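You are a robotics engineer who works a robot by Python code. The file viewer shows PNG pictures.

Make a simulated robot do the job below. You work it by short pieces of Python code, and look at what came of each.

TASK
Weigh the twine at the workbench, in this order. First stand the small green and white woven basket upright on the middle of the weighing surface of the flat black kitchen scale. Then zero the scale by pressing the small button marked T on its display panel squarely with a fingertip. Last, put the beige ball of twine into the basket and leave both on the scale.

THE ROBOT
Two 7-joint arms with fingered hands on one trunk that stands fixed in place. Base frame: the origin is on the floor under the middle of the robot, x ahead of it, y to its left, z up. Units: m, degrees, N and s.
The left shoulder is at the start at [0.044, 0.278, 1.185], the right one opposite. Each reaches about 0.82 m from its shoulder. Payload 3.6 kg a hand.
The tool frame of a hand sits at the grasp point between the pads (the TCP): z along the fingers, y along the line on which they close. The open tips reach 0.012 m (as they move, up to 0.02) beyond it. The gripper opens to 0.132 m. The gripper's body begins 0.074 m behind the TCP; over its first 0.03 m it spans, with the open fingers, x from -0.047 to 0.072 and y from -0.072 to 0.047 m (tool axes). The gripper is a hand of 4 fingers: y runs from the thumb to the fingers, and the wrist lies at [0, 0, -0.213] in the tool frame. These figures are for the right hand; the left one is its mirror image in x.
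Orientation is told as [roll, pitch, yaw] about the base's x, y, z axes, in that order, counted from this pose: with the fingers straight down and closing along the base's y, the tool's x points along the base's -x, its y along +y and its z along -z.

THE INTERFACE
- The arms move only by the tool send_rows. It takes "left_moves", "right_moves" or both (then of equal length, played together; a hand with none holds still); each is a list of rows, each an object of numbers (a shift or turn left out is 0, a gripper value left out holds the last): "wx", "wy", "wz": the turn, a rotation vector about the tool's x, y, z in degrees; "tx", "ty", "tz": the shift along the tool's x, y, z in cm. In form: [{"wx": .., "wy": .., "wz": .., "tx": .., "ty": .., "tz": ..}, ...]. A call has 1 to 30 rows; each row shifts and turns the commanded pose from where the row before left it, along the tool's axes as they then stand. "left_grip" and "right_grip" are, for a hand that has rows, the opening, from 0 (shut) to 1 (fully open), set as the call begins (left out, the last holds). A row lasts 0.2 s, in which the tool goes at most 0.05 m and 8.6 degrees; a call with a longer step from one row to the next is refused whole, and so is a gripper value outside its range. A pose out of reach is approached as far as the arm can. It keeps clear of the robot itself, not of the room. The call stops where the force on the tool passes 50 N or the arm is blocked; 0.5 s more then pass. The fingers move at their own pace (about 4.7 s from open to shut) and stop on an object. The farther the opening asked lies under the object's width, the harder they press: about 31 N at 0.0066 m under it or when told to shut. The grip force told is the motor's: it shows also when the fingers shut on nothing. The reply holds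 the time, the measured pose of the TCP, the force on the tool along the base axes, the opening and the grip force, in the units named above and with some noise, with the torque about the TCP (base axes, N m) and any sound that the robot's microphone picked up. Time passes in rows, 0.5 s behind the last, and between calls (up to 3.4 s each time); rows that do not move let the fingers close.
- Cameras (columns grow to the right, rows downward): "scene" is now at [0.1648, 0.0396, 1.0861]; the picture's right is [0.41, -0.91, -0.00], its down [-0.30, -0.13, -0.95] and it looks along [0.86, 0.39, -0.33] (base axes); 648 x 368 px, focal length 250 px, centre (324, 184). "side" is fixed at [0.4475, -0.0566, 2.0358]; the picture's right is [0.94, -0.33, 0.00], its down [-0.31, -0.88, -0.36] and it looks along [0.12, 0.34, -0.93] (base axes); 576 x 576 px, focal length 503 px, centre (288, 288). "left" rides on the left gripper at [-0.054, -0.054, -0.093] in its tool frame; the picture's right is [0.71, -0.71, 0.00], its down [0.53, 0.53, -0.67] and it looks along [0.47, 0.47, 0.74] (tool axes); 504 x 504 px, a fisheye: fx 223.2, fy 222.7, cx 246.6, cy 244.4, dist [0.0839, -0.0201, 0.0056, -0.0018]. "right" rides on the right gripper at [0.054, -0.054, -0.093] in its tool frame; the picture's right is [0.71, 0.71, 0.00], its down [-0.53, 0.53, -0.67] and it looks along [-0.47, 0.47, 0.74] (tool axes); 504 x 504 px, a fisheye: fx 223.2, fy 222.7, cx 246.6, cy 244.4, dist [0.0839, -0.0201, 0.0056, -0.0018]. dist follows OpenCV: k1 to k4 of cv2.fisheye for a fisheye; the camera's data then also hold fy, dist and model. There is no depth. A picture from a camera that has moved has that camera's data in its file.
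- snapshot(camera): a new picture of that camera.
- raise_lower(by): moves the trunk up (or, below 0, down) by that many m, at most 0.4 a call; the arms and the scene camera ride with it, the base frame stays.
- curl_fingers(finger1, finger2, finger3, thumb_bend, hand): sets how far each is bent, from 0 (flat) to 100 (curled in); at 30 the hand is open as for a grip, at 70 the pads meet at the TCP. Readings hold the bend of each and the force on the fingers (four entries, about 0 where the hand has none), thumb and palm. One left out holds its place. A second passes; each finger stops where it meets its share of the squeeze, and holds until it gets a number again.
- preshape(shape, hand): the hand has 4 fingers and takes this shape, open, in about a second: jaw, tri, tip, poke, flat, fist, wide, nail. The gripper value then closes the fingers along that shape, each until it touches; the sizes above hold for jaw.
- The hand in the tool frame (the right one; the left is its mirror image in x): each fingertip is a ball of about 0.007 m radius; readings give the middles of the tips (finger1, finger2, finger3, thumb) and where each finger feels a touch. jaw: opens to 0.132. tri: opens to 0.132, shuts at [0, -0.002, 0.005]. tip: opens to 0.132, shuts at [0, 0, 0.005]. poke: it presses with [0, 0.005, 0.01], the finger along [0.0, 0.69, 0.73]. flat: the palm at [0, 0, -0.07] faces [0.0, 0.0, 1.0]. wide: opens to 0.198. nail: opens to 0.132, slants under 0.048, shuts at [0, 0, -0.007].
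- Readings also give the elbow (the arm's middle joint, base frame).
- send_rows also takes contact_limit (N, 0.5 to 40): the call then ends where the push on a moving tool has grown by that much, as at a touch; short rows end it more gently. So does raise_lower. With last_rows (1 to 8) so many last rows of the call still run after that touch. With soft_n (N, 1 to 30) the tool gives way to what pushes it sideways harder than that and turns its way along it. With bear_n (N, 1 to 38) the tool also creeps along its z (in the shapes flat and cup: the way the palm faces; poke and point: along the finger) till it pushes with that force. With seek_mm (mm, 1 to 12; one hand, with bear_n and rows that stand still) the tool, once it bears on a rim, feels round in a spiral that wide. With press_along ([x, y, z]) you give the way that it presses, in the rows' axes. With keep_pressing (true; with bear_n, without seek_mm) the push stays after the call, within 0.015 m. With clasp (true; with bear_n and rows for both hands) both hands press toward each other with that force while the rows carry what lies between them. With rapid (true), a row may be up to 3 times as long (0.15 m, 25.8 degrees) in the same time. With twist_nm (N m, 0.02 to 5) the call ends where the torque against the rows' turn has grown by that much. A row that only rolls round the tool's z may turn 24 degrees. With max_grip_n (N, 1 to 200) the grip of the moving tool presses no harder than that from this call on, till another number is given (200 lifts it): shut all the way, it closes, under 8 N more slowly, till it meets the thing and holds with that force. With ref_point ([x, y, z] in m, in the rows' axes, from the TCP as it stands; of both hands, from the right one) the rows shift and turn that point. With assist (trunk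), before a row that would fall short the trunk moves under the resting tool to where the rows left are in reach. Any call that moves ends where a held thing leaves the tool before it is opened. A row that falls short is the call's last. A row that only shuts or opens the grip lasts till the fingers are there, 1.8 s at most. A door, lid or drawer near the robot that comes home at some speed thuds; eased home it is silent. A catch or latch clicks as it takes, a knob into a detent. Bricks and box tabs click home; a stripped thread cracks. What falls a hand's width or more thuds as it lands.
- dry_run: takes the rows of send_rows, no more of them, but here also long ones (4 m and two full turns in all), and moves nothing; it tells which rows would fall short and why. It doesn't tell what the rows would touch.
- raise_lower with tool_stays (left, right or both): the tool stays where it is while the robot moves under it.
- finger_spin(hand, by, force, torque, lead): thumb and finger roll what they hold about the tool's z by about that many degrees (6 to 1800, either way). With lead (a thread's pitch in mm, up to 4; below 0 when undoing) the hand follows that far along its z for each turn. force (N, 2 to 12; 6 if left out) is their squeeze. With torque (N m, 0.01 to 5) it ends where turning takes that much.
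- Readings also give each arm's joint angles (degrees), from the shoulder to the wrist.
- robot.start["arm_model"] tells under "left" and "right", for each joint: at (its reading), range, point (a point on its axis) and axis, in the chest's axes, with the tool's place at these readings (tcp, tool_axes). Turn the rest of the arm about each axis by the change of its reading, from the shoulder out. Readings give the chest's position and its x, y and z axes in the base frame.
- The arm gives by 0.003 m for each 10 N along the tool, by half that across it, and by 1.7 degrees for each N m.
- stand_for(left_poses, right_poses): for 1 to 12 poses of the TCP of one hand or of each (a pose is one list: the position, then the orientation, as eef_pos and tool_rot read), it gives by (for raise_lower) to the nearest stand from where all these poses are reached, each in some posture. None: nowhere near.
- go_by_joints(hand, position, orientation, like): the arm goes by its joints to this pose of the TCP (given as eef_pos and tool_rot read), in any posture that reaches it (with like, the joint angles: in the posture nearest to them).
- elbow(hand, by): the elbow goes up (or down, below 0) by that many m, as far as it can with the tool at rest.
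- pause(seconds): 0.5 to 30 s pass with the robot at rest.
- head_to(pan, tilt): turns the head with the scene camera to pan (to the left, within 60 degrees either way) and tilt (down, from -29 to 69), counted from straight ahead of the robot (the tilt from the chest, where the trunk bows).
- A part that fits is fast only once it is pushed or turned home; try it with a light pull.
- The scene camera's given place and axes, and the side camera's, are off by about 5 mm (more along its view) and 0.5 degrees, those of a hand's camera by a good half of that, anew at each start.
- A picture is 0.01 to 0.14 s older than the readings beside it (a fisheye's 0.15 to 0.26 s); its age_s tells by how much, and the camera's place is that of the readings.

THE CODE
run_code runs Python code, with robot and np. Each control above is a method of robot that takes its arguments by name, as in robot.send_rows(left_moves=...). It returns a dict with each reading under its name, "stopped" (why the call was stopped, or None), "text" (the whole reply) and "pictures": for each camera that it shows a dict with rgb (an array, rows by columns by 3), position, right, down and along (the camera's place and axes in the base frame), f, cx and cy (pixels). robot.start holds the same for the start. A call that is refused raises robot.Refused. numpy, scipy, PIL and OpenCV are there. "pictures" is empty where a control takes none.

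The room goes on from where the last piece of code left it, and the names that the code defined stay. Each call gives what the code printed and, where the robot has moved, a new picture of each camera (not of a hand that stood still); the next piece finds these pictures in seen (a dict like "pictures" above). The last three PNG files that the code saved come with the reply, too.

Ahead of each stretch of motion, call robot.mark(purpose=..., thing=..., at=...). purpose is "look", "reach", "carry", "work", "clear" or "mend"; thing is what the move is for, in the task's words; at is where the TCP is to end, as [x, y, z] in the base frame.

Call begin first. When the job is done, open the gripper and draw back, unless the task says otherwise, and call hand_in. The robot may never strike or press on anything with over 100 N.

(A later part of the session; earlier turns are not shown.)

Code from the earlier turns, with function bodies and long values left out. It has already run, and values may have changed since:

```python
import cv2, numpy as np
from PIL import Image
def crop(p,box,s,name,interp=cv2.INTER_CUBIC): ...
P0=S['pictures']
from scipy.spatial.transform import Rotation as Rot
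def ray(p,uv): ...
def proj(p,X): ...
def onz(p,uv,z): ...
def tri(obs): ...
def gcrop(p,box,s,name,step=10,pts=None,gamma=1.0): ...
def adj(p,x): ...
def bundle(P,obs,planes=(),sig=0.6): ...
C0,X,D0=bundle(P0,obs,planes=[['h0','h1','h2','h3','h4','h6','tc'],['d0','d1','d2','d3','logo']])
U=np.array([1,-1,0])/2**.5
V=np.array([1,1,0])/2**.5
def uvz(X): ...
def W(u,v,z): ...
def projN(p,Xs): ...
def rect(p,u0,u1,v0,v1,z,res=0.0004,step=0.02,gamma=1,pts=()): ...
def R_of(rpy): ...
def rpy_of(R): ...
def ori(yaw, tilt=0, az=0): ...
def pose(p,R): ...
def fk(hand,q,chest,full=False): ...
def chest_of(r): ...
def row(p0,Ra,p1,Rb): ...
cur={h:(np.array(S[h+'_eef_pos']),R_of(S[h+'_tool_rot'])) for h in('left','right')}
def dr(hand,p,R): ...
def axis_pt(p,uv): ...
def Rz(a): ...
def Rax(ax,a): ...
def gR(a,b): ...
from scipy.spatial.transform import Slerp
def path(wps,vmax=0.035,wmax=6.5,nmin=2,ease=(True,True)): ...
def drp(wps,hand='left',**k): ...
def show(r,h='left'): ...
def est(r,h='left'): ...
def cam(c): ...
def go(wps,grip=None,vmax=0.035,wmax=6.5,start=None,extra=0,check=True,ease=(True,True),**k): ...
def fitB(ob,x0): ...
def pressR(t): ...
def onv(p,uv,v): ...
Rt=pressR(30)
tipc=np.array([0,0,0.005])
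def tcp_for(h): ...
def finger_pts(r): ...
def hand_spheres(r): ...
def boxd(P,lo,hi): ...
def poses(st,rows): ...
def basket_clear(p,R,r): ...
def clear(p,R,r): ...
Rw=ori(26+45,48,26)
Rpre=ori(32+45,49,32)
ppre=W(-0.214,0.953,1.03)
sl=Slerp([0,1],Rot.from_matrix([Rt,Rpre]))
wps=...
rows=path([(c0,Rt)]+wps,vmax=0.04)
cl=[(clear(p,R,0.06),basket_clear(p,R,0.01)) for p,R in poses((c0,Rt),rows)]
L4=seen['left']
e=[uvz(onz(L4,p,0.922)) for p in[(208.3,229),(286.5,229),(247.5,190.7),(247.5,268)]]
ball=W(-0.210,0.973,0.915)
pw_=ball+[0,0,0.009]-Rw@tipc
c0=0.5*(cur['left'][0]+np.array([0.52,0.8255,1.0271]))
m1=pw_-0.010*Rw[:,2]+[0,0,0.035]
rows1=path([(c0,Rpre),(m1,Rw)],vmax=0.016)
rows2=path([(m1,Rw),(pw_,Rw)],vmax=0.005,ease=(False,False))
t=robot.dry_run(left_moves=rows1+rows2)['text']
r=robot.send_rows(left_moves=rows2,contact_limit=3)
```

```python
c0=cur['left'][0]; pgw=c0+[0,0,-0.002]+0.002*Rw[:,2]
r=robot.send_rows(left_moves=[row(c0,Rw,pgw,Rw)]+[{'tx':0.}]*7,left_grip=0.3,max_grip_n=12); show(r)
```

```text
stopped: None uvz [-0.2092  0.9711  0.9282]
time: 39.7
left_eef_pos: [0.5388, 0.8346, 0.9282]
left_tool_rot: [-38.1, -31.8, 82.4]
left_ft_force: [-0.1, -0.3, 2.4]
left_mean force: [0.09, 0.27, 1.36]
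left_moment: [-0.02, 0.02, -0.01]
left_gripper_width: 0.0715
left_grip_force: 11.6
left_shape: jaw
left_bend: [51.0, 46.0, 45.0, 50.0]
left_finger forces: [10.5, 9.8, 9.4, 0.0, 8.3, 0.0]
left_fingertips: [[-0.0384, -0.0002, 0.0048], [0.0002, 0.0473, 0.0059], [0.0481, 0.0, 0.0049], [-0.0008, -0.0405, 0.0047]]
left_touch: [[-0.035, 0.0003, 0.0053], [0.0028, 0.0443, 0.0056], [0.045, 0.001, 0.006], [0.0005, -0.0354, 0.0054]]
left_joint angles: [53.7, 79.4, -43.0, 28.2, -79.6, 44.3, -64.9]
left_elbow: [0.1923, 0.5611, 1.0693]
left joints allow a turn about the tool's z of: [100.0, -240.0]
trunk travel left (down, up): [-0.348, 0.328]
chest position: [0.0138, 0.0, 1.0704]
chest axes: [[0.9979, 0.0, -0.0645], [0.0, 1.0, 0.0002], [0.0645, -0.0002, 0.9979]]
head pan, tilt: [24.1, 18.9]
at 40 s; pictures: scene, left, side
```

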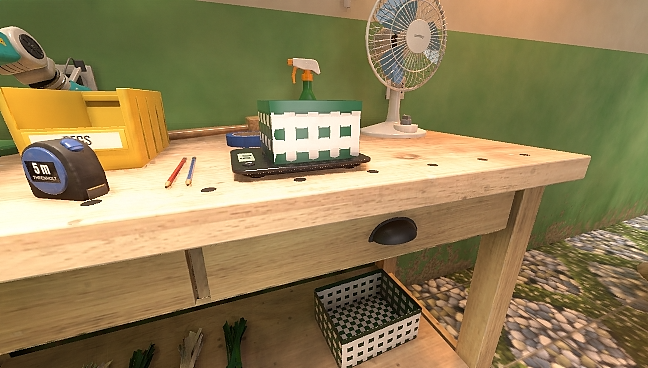

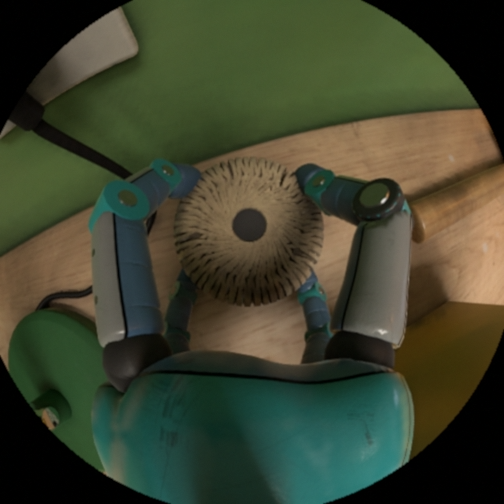

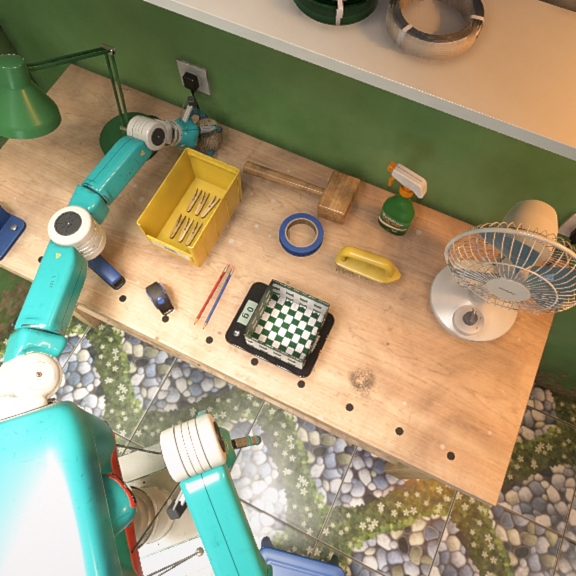

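```python
c0=cur['left'][0]
brel=Rw.T@(ball+0.001*U-c0); print('ball in tool',brel)
Rd=ori(90,28,45)
pd=W(0.22,0.577+0.011,0.948)-Rd@tipc
print('ball end',uvz(pd+Rd@brel),basket_clear(pd,Rd,0.052))
above=pd+[0,0,0.10]-0.004*V
sl=Slerp([0,1],Rot.from_matrix([Rw,Rd]))
wps=[(W(-0.211,0.963,0.985),Rw),(W(-0.20,0.950,1.062),sl(0.12).as_matrix()),(W(-0.11,0.88,1.10),sl(0.35).as_matrix()),(W(0.15,0.64,1.085),sl(0.9).as_matrix()),(above,Rd)]
rows=path([(c0,Rw)]+wps,vmax=0.033)
ps=poses((c0,Rw),rows)
cl=[clear(p,R,0.048) for p,R in ps]; print(len(rows),[c['bin'] for c in cl],min(c['plug'] for c in cl),min(c['cord'] for c in cl))
bb=np.array([uvz(p+R@brel) for p,R in ps]); bcl=boxd(bb,np.array([-0.192,0.635,0.878]),np.array([-0.043,0.864,1.005])).min()-0.045; print(bcl)
t=drp([(c0,Rw)]+wps+[(pd,Rd)]); print(t)
assert 'every row' in t and bcl>0.015 and min(c['bin'] for c in cl)>0.012
robot.mark(purpose='carry',thing='beige ball of twine',at=pd.tolist())
r=go(wps,vmax=0.033,start=(c0,Rw))
```

```text
ball in tool [0.0058 0.0064 0.0102]
ball end [0.2195 0.5828 0.9394] 0.01308682787776728
24 [0.018, 0.016, 0.023, 0.031, 0.048, 0.053, 0.056, 0.059, 0.061, 0.061, 0.061, 0.061, 0.061, 0.062, 0.07, 0.083, 0.1, 0.119, 0.139, 0.161, 0.184, 0.209, 0.223, 0.23] 0.016 0.019
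0.03571754421617043
every row is in reach
stopped: None uvz [0.2189 0.5824 1.0495]
time: 45.0
left_eef_pos: [0.5666, 0.257, 1.0495]
left_tool_rot: [-20.6, -19.4, 93.5]
left_ft_force: [0.1, 0.0, -0.4]
left_moment: [0.01, 0.02, 0.0]
left_gripper_width: 0.0715
left_grip_force: 11.8
left_shape: jaw
left_bend: [51.0, 46.0, 45.0, 50.0]
left_finger forces: [10.9, 9.3, 9.4, 0.0, 8.1, 0.0]
left_fingertips: [[-0.0374, -0.0002, 0.0052], [0.0002, 0.0473, 0.0059], [0.0481, 0.0, 0.0049], [-0.0008, -0.0405, 0.0047]]
left_touch: [[-0.0338, 0.0001, 0.0048], [0.0021, 0.0439, 0.0061], [0.0445, 0.0012, 0.0064], [0.0001, -0.0343, 0.0053]]
left_joint angles: [104.5, 54.1, -75.3, 87.9, -99.6, 102.0, 52.4]
left_elbow: [0.3168, 0.4109, 1.196]
left joints allow a turn about the tool's z of: [220.0, -120.0]
trunk travel left (down, up): [-0.348, 0.328]
chest position: [0.0141, 0.0002, 1.0704]
chest axes: [[0.9979, 0.0, -0.0647], [0.0, 1.0, -0.0001], [0.0647, 0.0001, 0.9979]]
head pan, tilt: [24.1, 18.9]
at 45 s; pictures: scene, left, side
```

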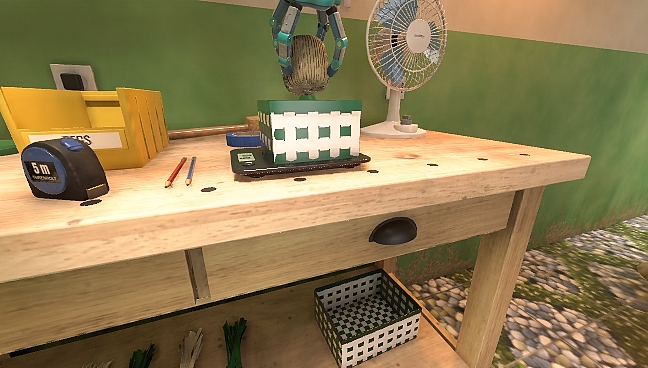

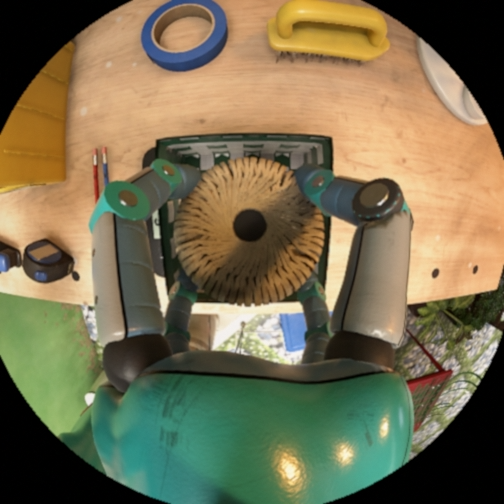

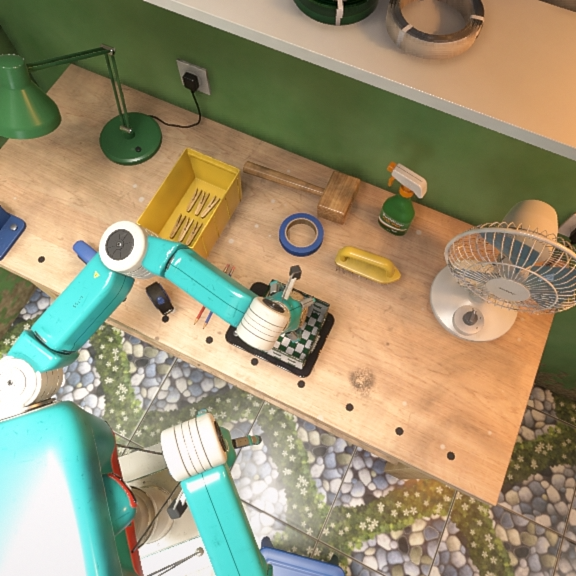

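```python
sc=cam('scene'); L5=seen['left']
zb=uvz(onv(sc,(306,95),0.585)); print('ball bottom',zb,'rim',uvz(onv(sc,(315,100),0.507)))
print('far rim',uvz(onz(L5,(157,137),0.986)),uvz(onz(L5,(333,136),0.986)))
c0=cur['left'][0]
low=pd+[0,0,0.016]
print([round(basket_clear(p,R,0.048),3) for p,R in poses((c0,Rd),path([(c0,Rd),(low,Rd)],vmax=0.02))])
r=go([(low,Rd)],vmax=0.02,start=(c0,Rd))
assert r['stopped'] is None and np.linalg.norm(r['left_ft_force'])<2.5
r=robot.send_rows(left_moves=[row(low,Rd,low-[0,0,0.0025],Rd)]*11,contact_limit=2.0); show(r)
```

```text
ball bottom [0.2263 0.585  0.9941] rim [0.216 0.507 0.986]
far rim [0.1449 0.6538 0.986 ] [0.2906 0.654  0.986 ]
[np.float64(0.041), np.float64(0.031), np.float64(0.024), np.float64(0.02), np.float64(0.016), np.float64(0.016)]
stopped: None uvz [0.2214 0.5871 0.9678]
time: 46.7
left_eef_pos: [0.5717, 0.2586, 0.9678]
left_tool_rot: [-20.6, -19.4, 93.3]
left_ft_force: [0.1, -0.6, -1.7]
left_moment: [0.0, -0.01, -0.02]
left_gripper_width: 0.0715
left_grip_force: 11.6
left_shape: jaw
left_bend: [51.0, 46.0, 45.0, 50.0]
left_finger forces: [10.2, 9.6, 9.3, 0.0, 8.2, 0.1]
left_fingertips: [[-0.0374, -0.0002, 0.0052], [0.0002, 0.0473, 0.0059], [0.0481, 0.0, 0.0049], [-0.0008, -0.0405, 0.0047]]
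left_touch: [[-0.0337, -0.0001, 0.0062], [0.0022, 0.0443, 0.0062], [0.0452, 0.0012, 0.0068], [0.0001, -0.0349, 0.0046]]
left_joint angles: [96.6, 53.6, -78.1, 92.2, -105.2, 95.4, 57.3]
left_elbow: [0.3252, 0.4222, 1.1572]
left joints allow a turn about the tool's z of: [230.0, -120.0]
trunk travel left (down, up): [-0.348, 0.328]
chest position: [0.0143, 0.0002, 1.0704]
chest axes: [[0.9979, 0.0, -0.0649], [0.0, 1.0, -0.0001], [0.0649, 0.0001, 0.9979]]
head pan, tilt: [24.1, 18.9]
stopped: stopped in row 8 (left hand): the force on the tool changed by as much as was asked; the commanded pose now lies on the row's line, as far along as the tool got uvz [0.22   0.5868 0.9525]
time: 48.8
left_eef_pos: [0.5705, 0.2594, 0.9525]
left_tool_rot: [-20.6, -19.4, 93.3]
left_ft_force: [0.4, 0.0, -0.4]
left_moment: [0.01, 0.01, -0.01]
left_gripper_width: 0.0715
left_grip_force: 11.9
left_shape: jaw
left_bend: [51.0, 46.0, 45.0, 50.0]
left_finger forces: [10.0, 9.7, 9.6, 0.0, 7.8, 0.0]
left_fingertips: [[-0.0386, 0.0003, 0.0049], [0.0002, 0.0473, 0.0059], [0.0481, 0.0, 0.0049], [-0.0008, -0.0405, 0.0047]]
left_touch: [[-0.0346, -0.0002, 0.0046], [0.002, 0.0442, 0.0059], [0.0452, 0.0013, 0.0074], [-0.0006, -0.0365, 0.0053]]
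left_joint angles: [95.2, 53.2, -78.6, 92.8, -106.3, 94.4, 58.4]
left_elbow: [0.3254, 0.4168, 1.1484]
left joints allow a turn about the tool's z of: [230.0, -120.0]
trunk travel left (down, up): [-0.348, 0.328]
chest position: [0.0142, 0.0002, 1.0703]
chest axes: [[0.9979, 0.0, -0.0648], [0.0, 1.0, -0.0001], [0.0648, 0.0001, 0.9979]]
head pan, tilt: [24.1, 18.9]
stopped in row 8 (left hand): the force on the tool changed by as much as was asked; the commanded pose now lies on the row's line, as far along as the tool got
at 49 s; pictures: scene, left, side
```

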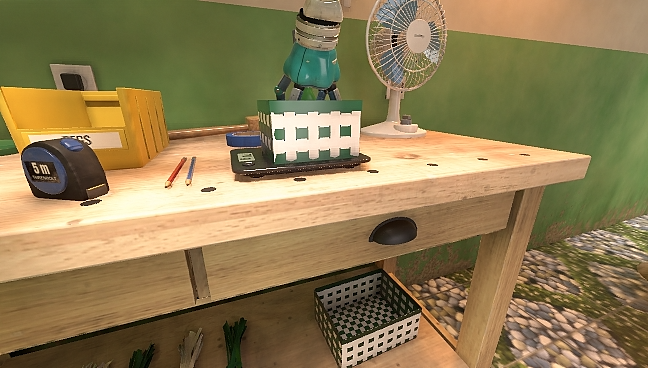

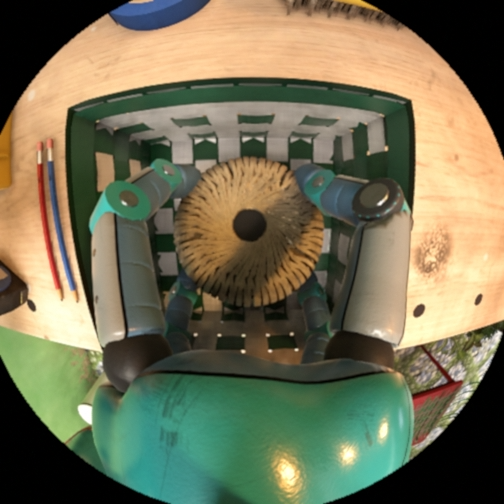

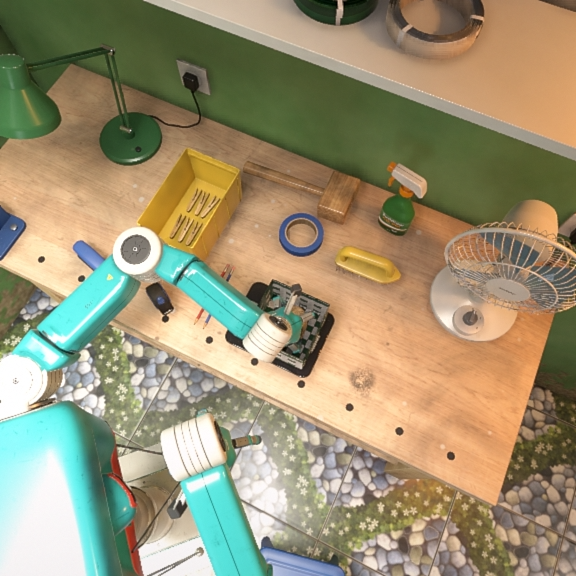

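```python
c0=cur['left'][0]
out1=c0+[0,0,0.085]-0.012*V
end=W(0.10,0.52,1.12); Rend=ori(65,25,30)
rows=path([(c0,Rd),(out1,Rd),(end,Rend)],vmax=0.022)
bcs=[round(float(basket_clear(p,R,0.058)),3) for p,R in [(c0,Rd)]+poses((c0,Rd),rows)]; print(bcs)
t=robot.dry_run(left_moves=rows)['text']; print(t)
assert min(bcs)>0.005 and 'every row' in t
robot.mark(purpose='clear',thing='beige ball of twine',at=end.tolist())
r=robot.send_rows(left_moves=[{'tx':0.}],left_grip=0.77); show(r)
assert r['left_gripper_width']>0.095
r=robot.send_rows(left_moves=rows); show(r)
```

```text
[0.011, 0.012, 0.013, 0.014, 0.019, 0.031, 0.041, 0.053, 0.064, 0.076, 0.087, 0.097, 0.106, 0.111]
every row is in reach
left fingertips at the last pose, as now bent (base frame): [[0.455, 0.332, 1.128], [0.401, 0.319, 1.103], [0.424, 0.256, 1.098], [0.475, 0.28, 1.125]]
stopped: None uvz [0.22   0.587  0.9528]
time: 50.3
left_eef_pos: [0.5706, 0.2595, 0.9528]
left_tool_rot: [-20.6, -19.4, 93.3]
left_ft_force: [-0.6, -0.4, -0.2]
left_mean force: [-0.04, -0.23, 0.01]
left_moment: [0.01, 0.0, 0.0]
left_gripper_width: 0.1032
left_grip_force: 0.0
left_shape: jaw
left_bend: [39.0, 39.0, 39.0, 39.0]
left_finger forces: [0.0, 0.0, 0.1, 0.1, 0.0, 0.0]
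left_fingertips: [[-0.0583, -0.0007, 0.0063], [-0.0003, 0.0579, 0.0055], [0.0579, -0.0003, 0.0054], [-0.0003, -0.0578, 0.0044]]
left_joint angles: [95.2, 53.2, -78.6, 92.8, -106.3, 94.3, 58.4]
left_elbow: [0.3254, 0.4168, 1.1484]
left joints allow a turn about the tool's z of: [230.0, -120.0]
trunk travel left (down, up): [-0.348, 0.328]
chest position: [0.0142, 0.0001, 1.0704]
chest axes: [[0.9979, 0.0, -0.0648], [0.0, 1.0, 0.0], [0.0648, 0.0, 0.9979]]
head pan, tilt: [24.1, 18.9]
stopped: None uvz [0.0986 0.5187 1.1199]
time: 53.2
left_eef_pos: [0.4365, 0.297, 1.1199]
left_tool_rot: [-15.3, -20.5, 67.9]
left_ft_force: [0.7, 0.4, -0.6]
left_moment: [-0.04, 0.0, 0.04]
left_gripper_width: 0.1036
left_grip_force: 0.0
left_shape: jaw
left_bend: [39.0, 39.0, 39.0, 38.0]
left_finger forces: [0.1, 0.0, 0.1, 0.0, 0.0, 0.0]
left_fingertips: [[-0.0583, -0.0007, 0.0063], [-0.0007, 0.0581, 0.0057], [0.0579, -0.0003, 0.0054], [-0.0003, -0.0578, 0.0044]]
left_joint angles: [111.2, 76.9, -68.1, 114.3, -82.4, 104.8, 35.7]
left_elbow: [0.2281, 0.4917, 1.2344]
left joints allow a turn about the tool's z of: [200.0, -130.0]
trunk travel left (down, up): [-0.348, 0.328]
chest position: [0.014, 0.0002, 1.0703]
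chest axes: [[0.9979, 0.0, -0.0646], [0.0, 1.0, -0.0001], [0.0646, 0.0001, 0.9979]]
head pan, tilt: [24.1, 18.9]
at 53 s; pictures: scene, left, side
```

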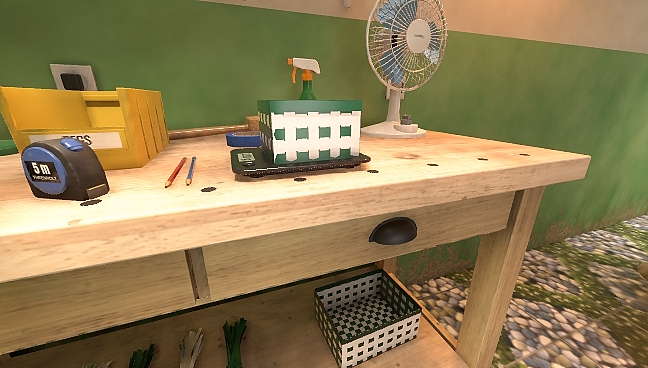

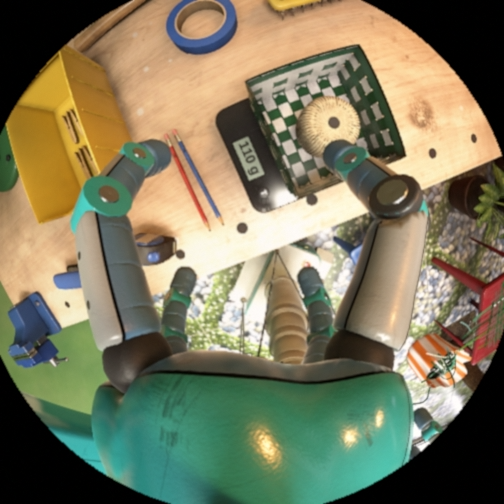

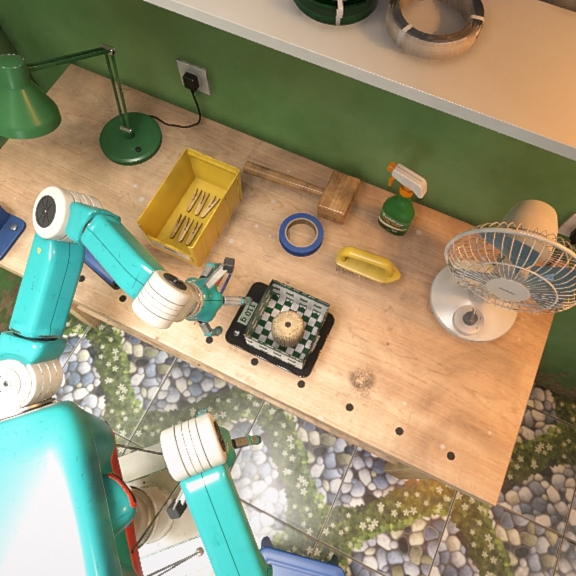

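```python
a=cv2.GaussianBlur(P0['side']['rgb'],(3,3),0).astype(float); b=cv2.GaussianBlur(seen['side']['rgb'],(3,3),0).astype(float)
d=np.clip(np.abs(a-b)*3,0,255).astype(np.uint8)
Image.fromarray(cv2.resize(d,None,fx=1.6,fy=1.6)).save('a.png')
Image.fromarray(rect(cam('side'),0.06,0.35,0.45,0.70,0.8974,gamma=.7)).save('b.png')
```

```text
at 53 s; pictures: a.png, b.png
```

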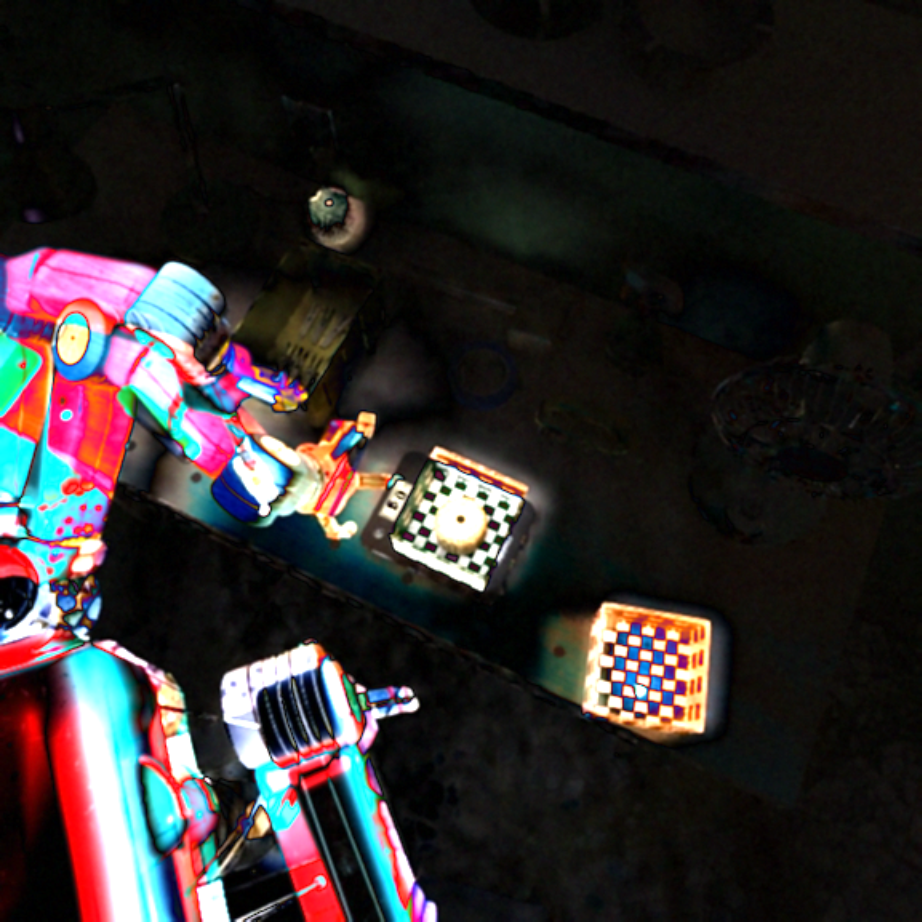

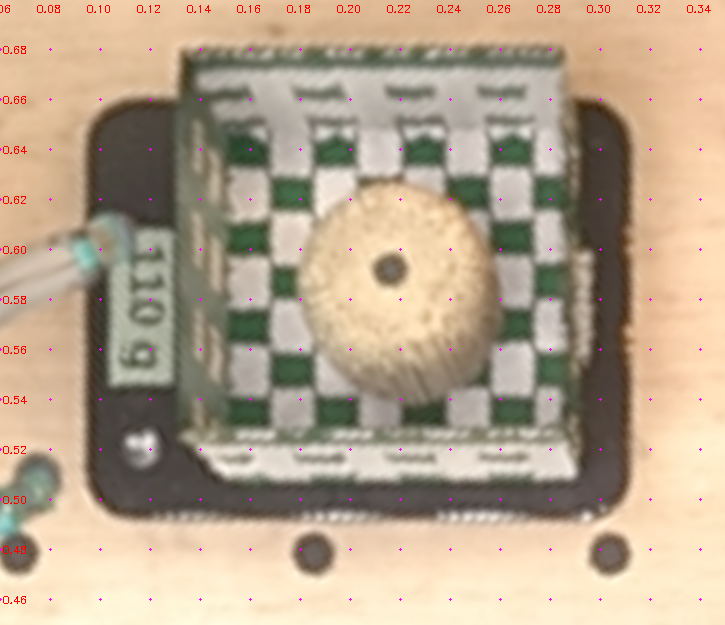

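Request:
hand_in()

```text
Handed in.
```

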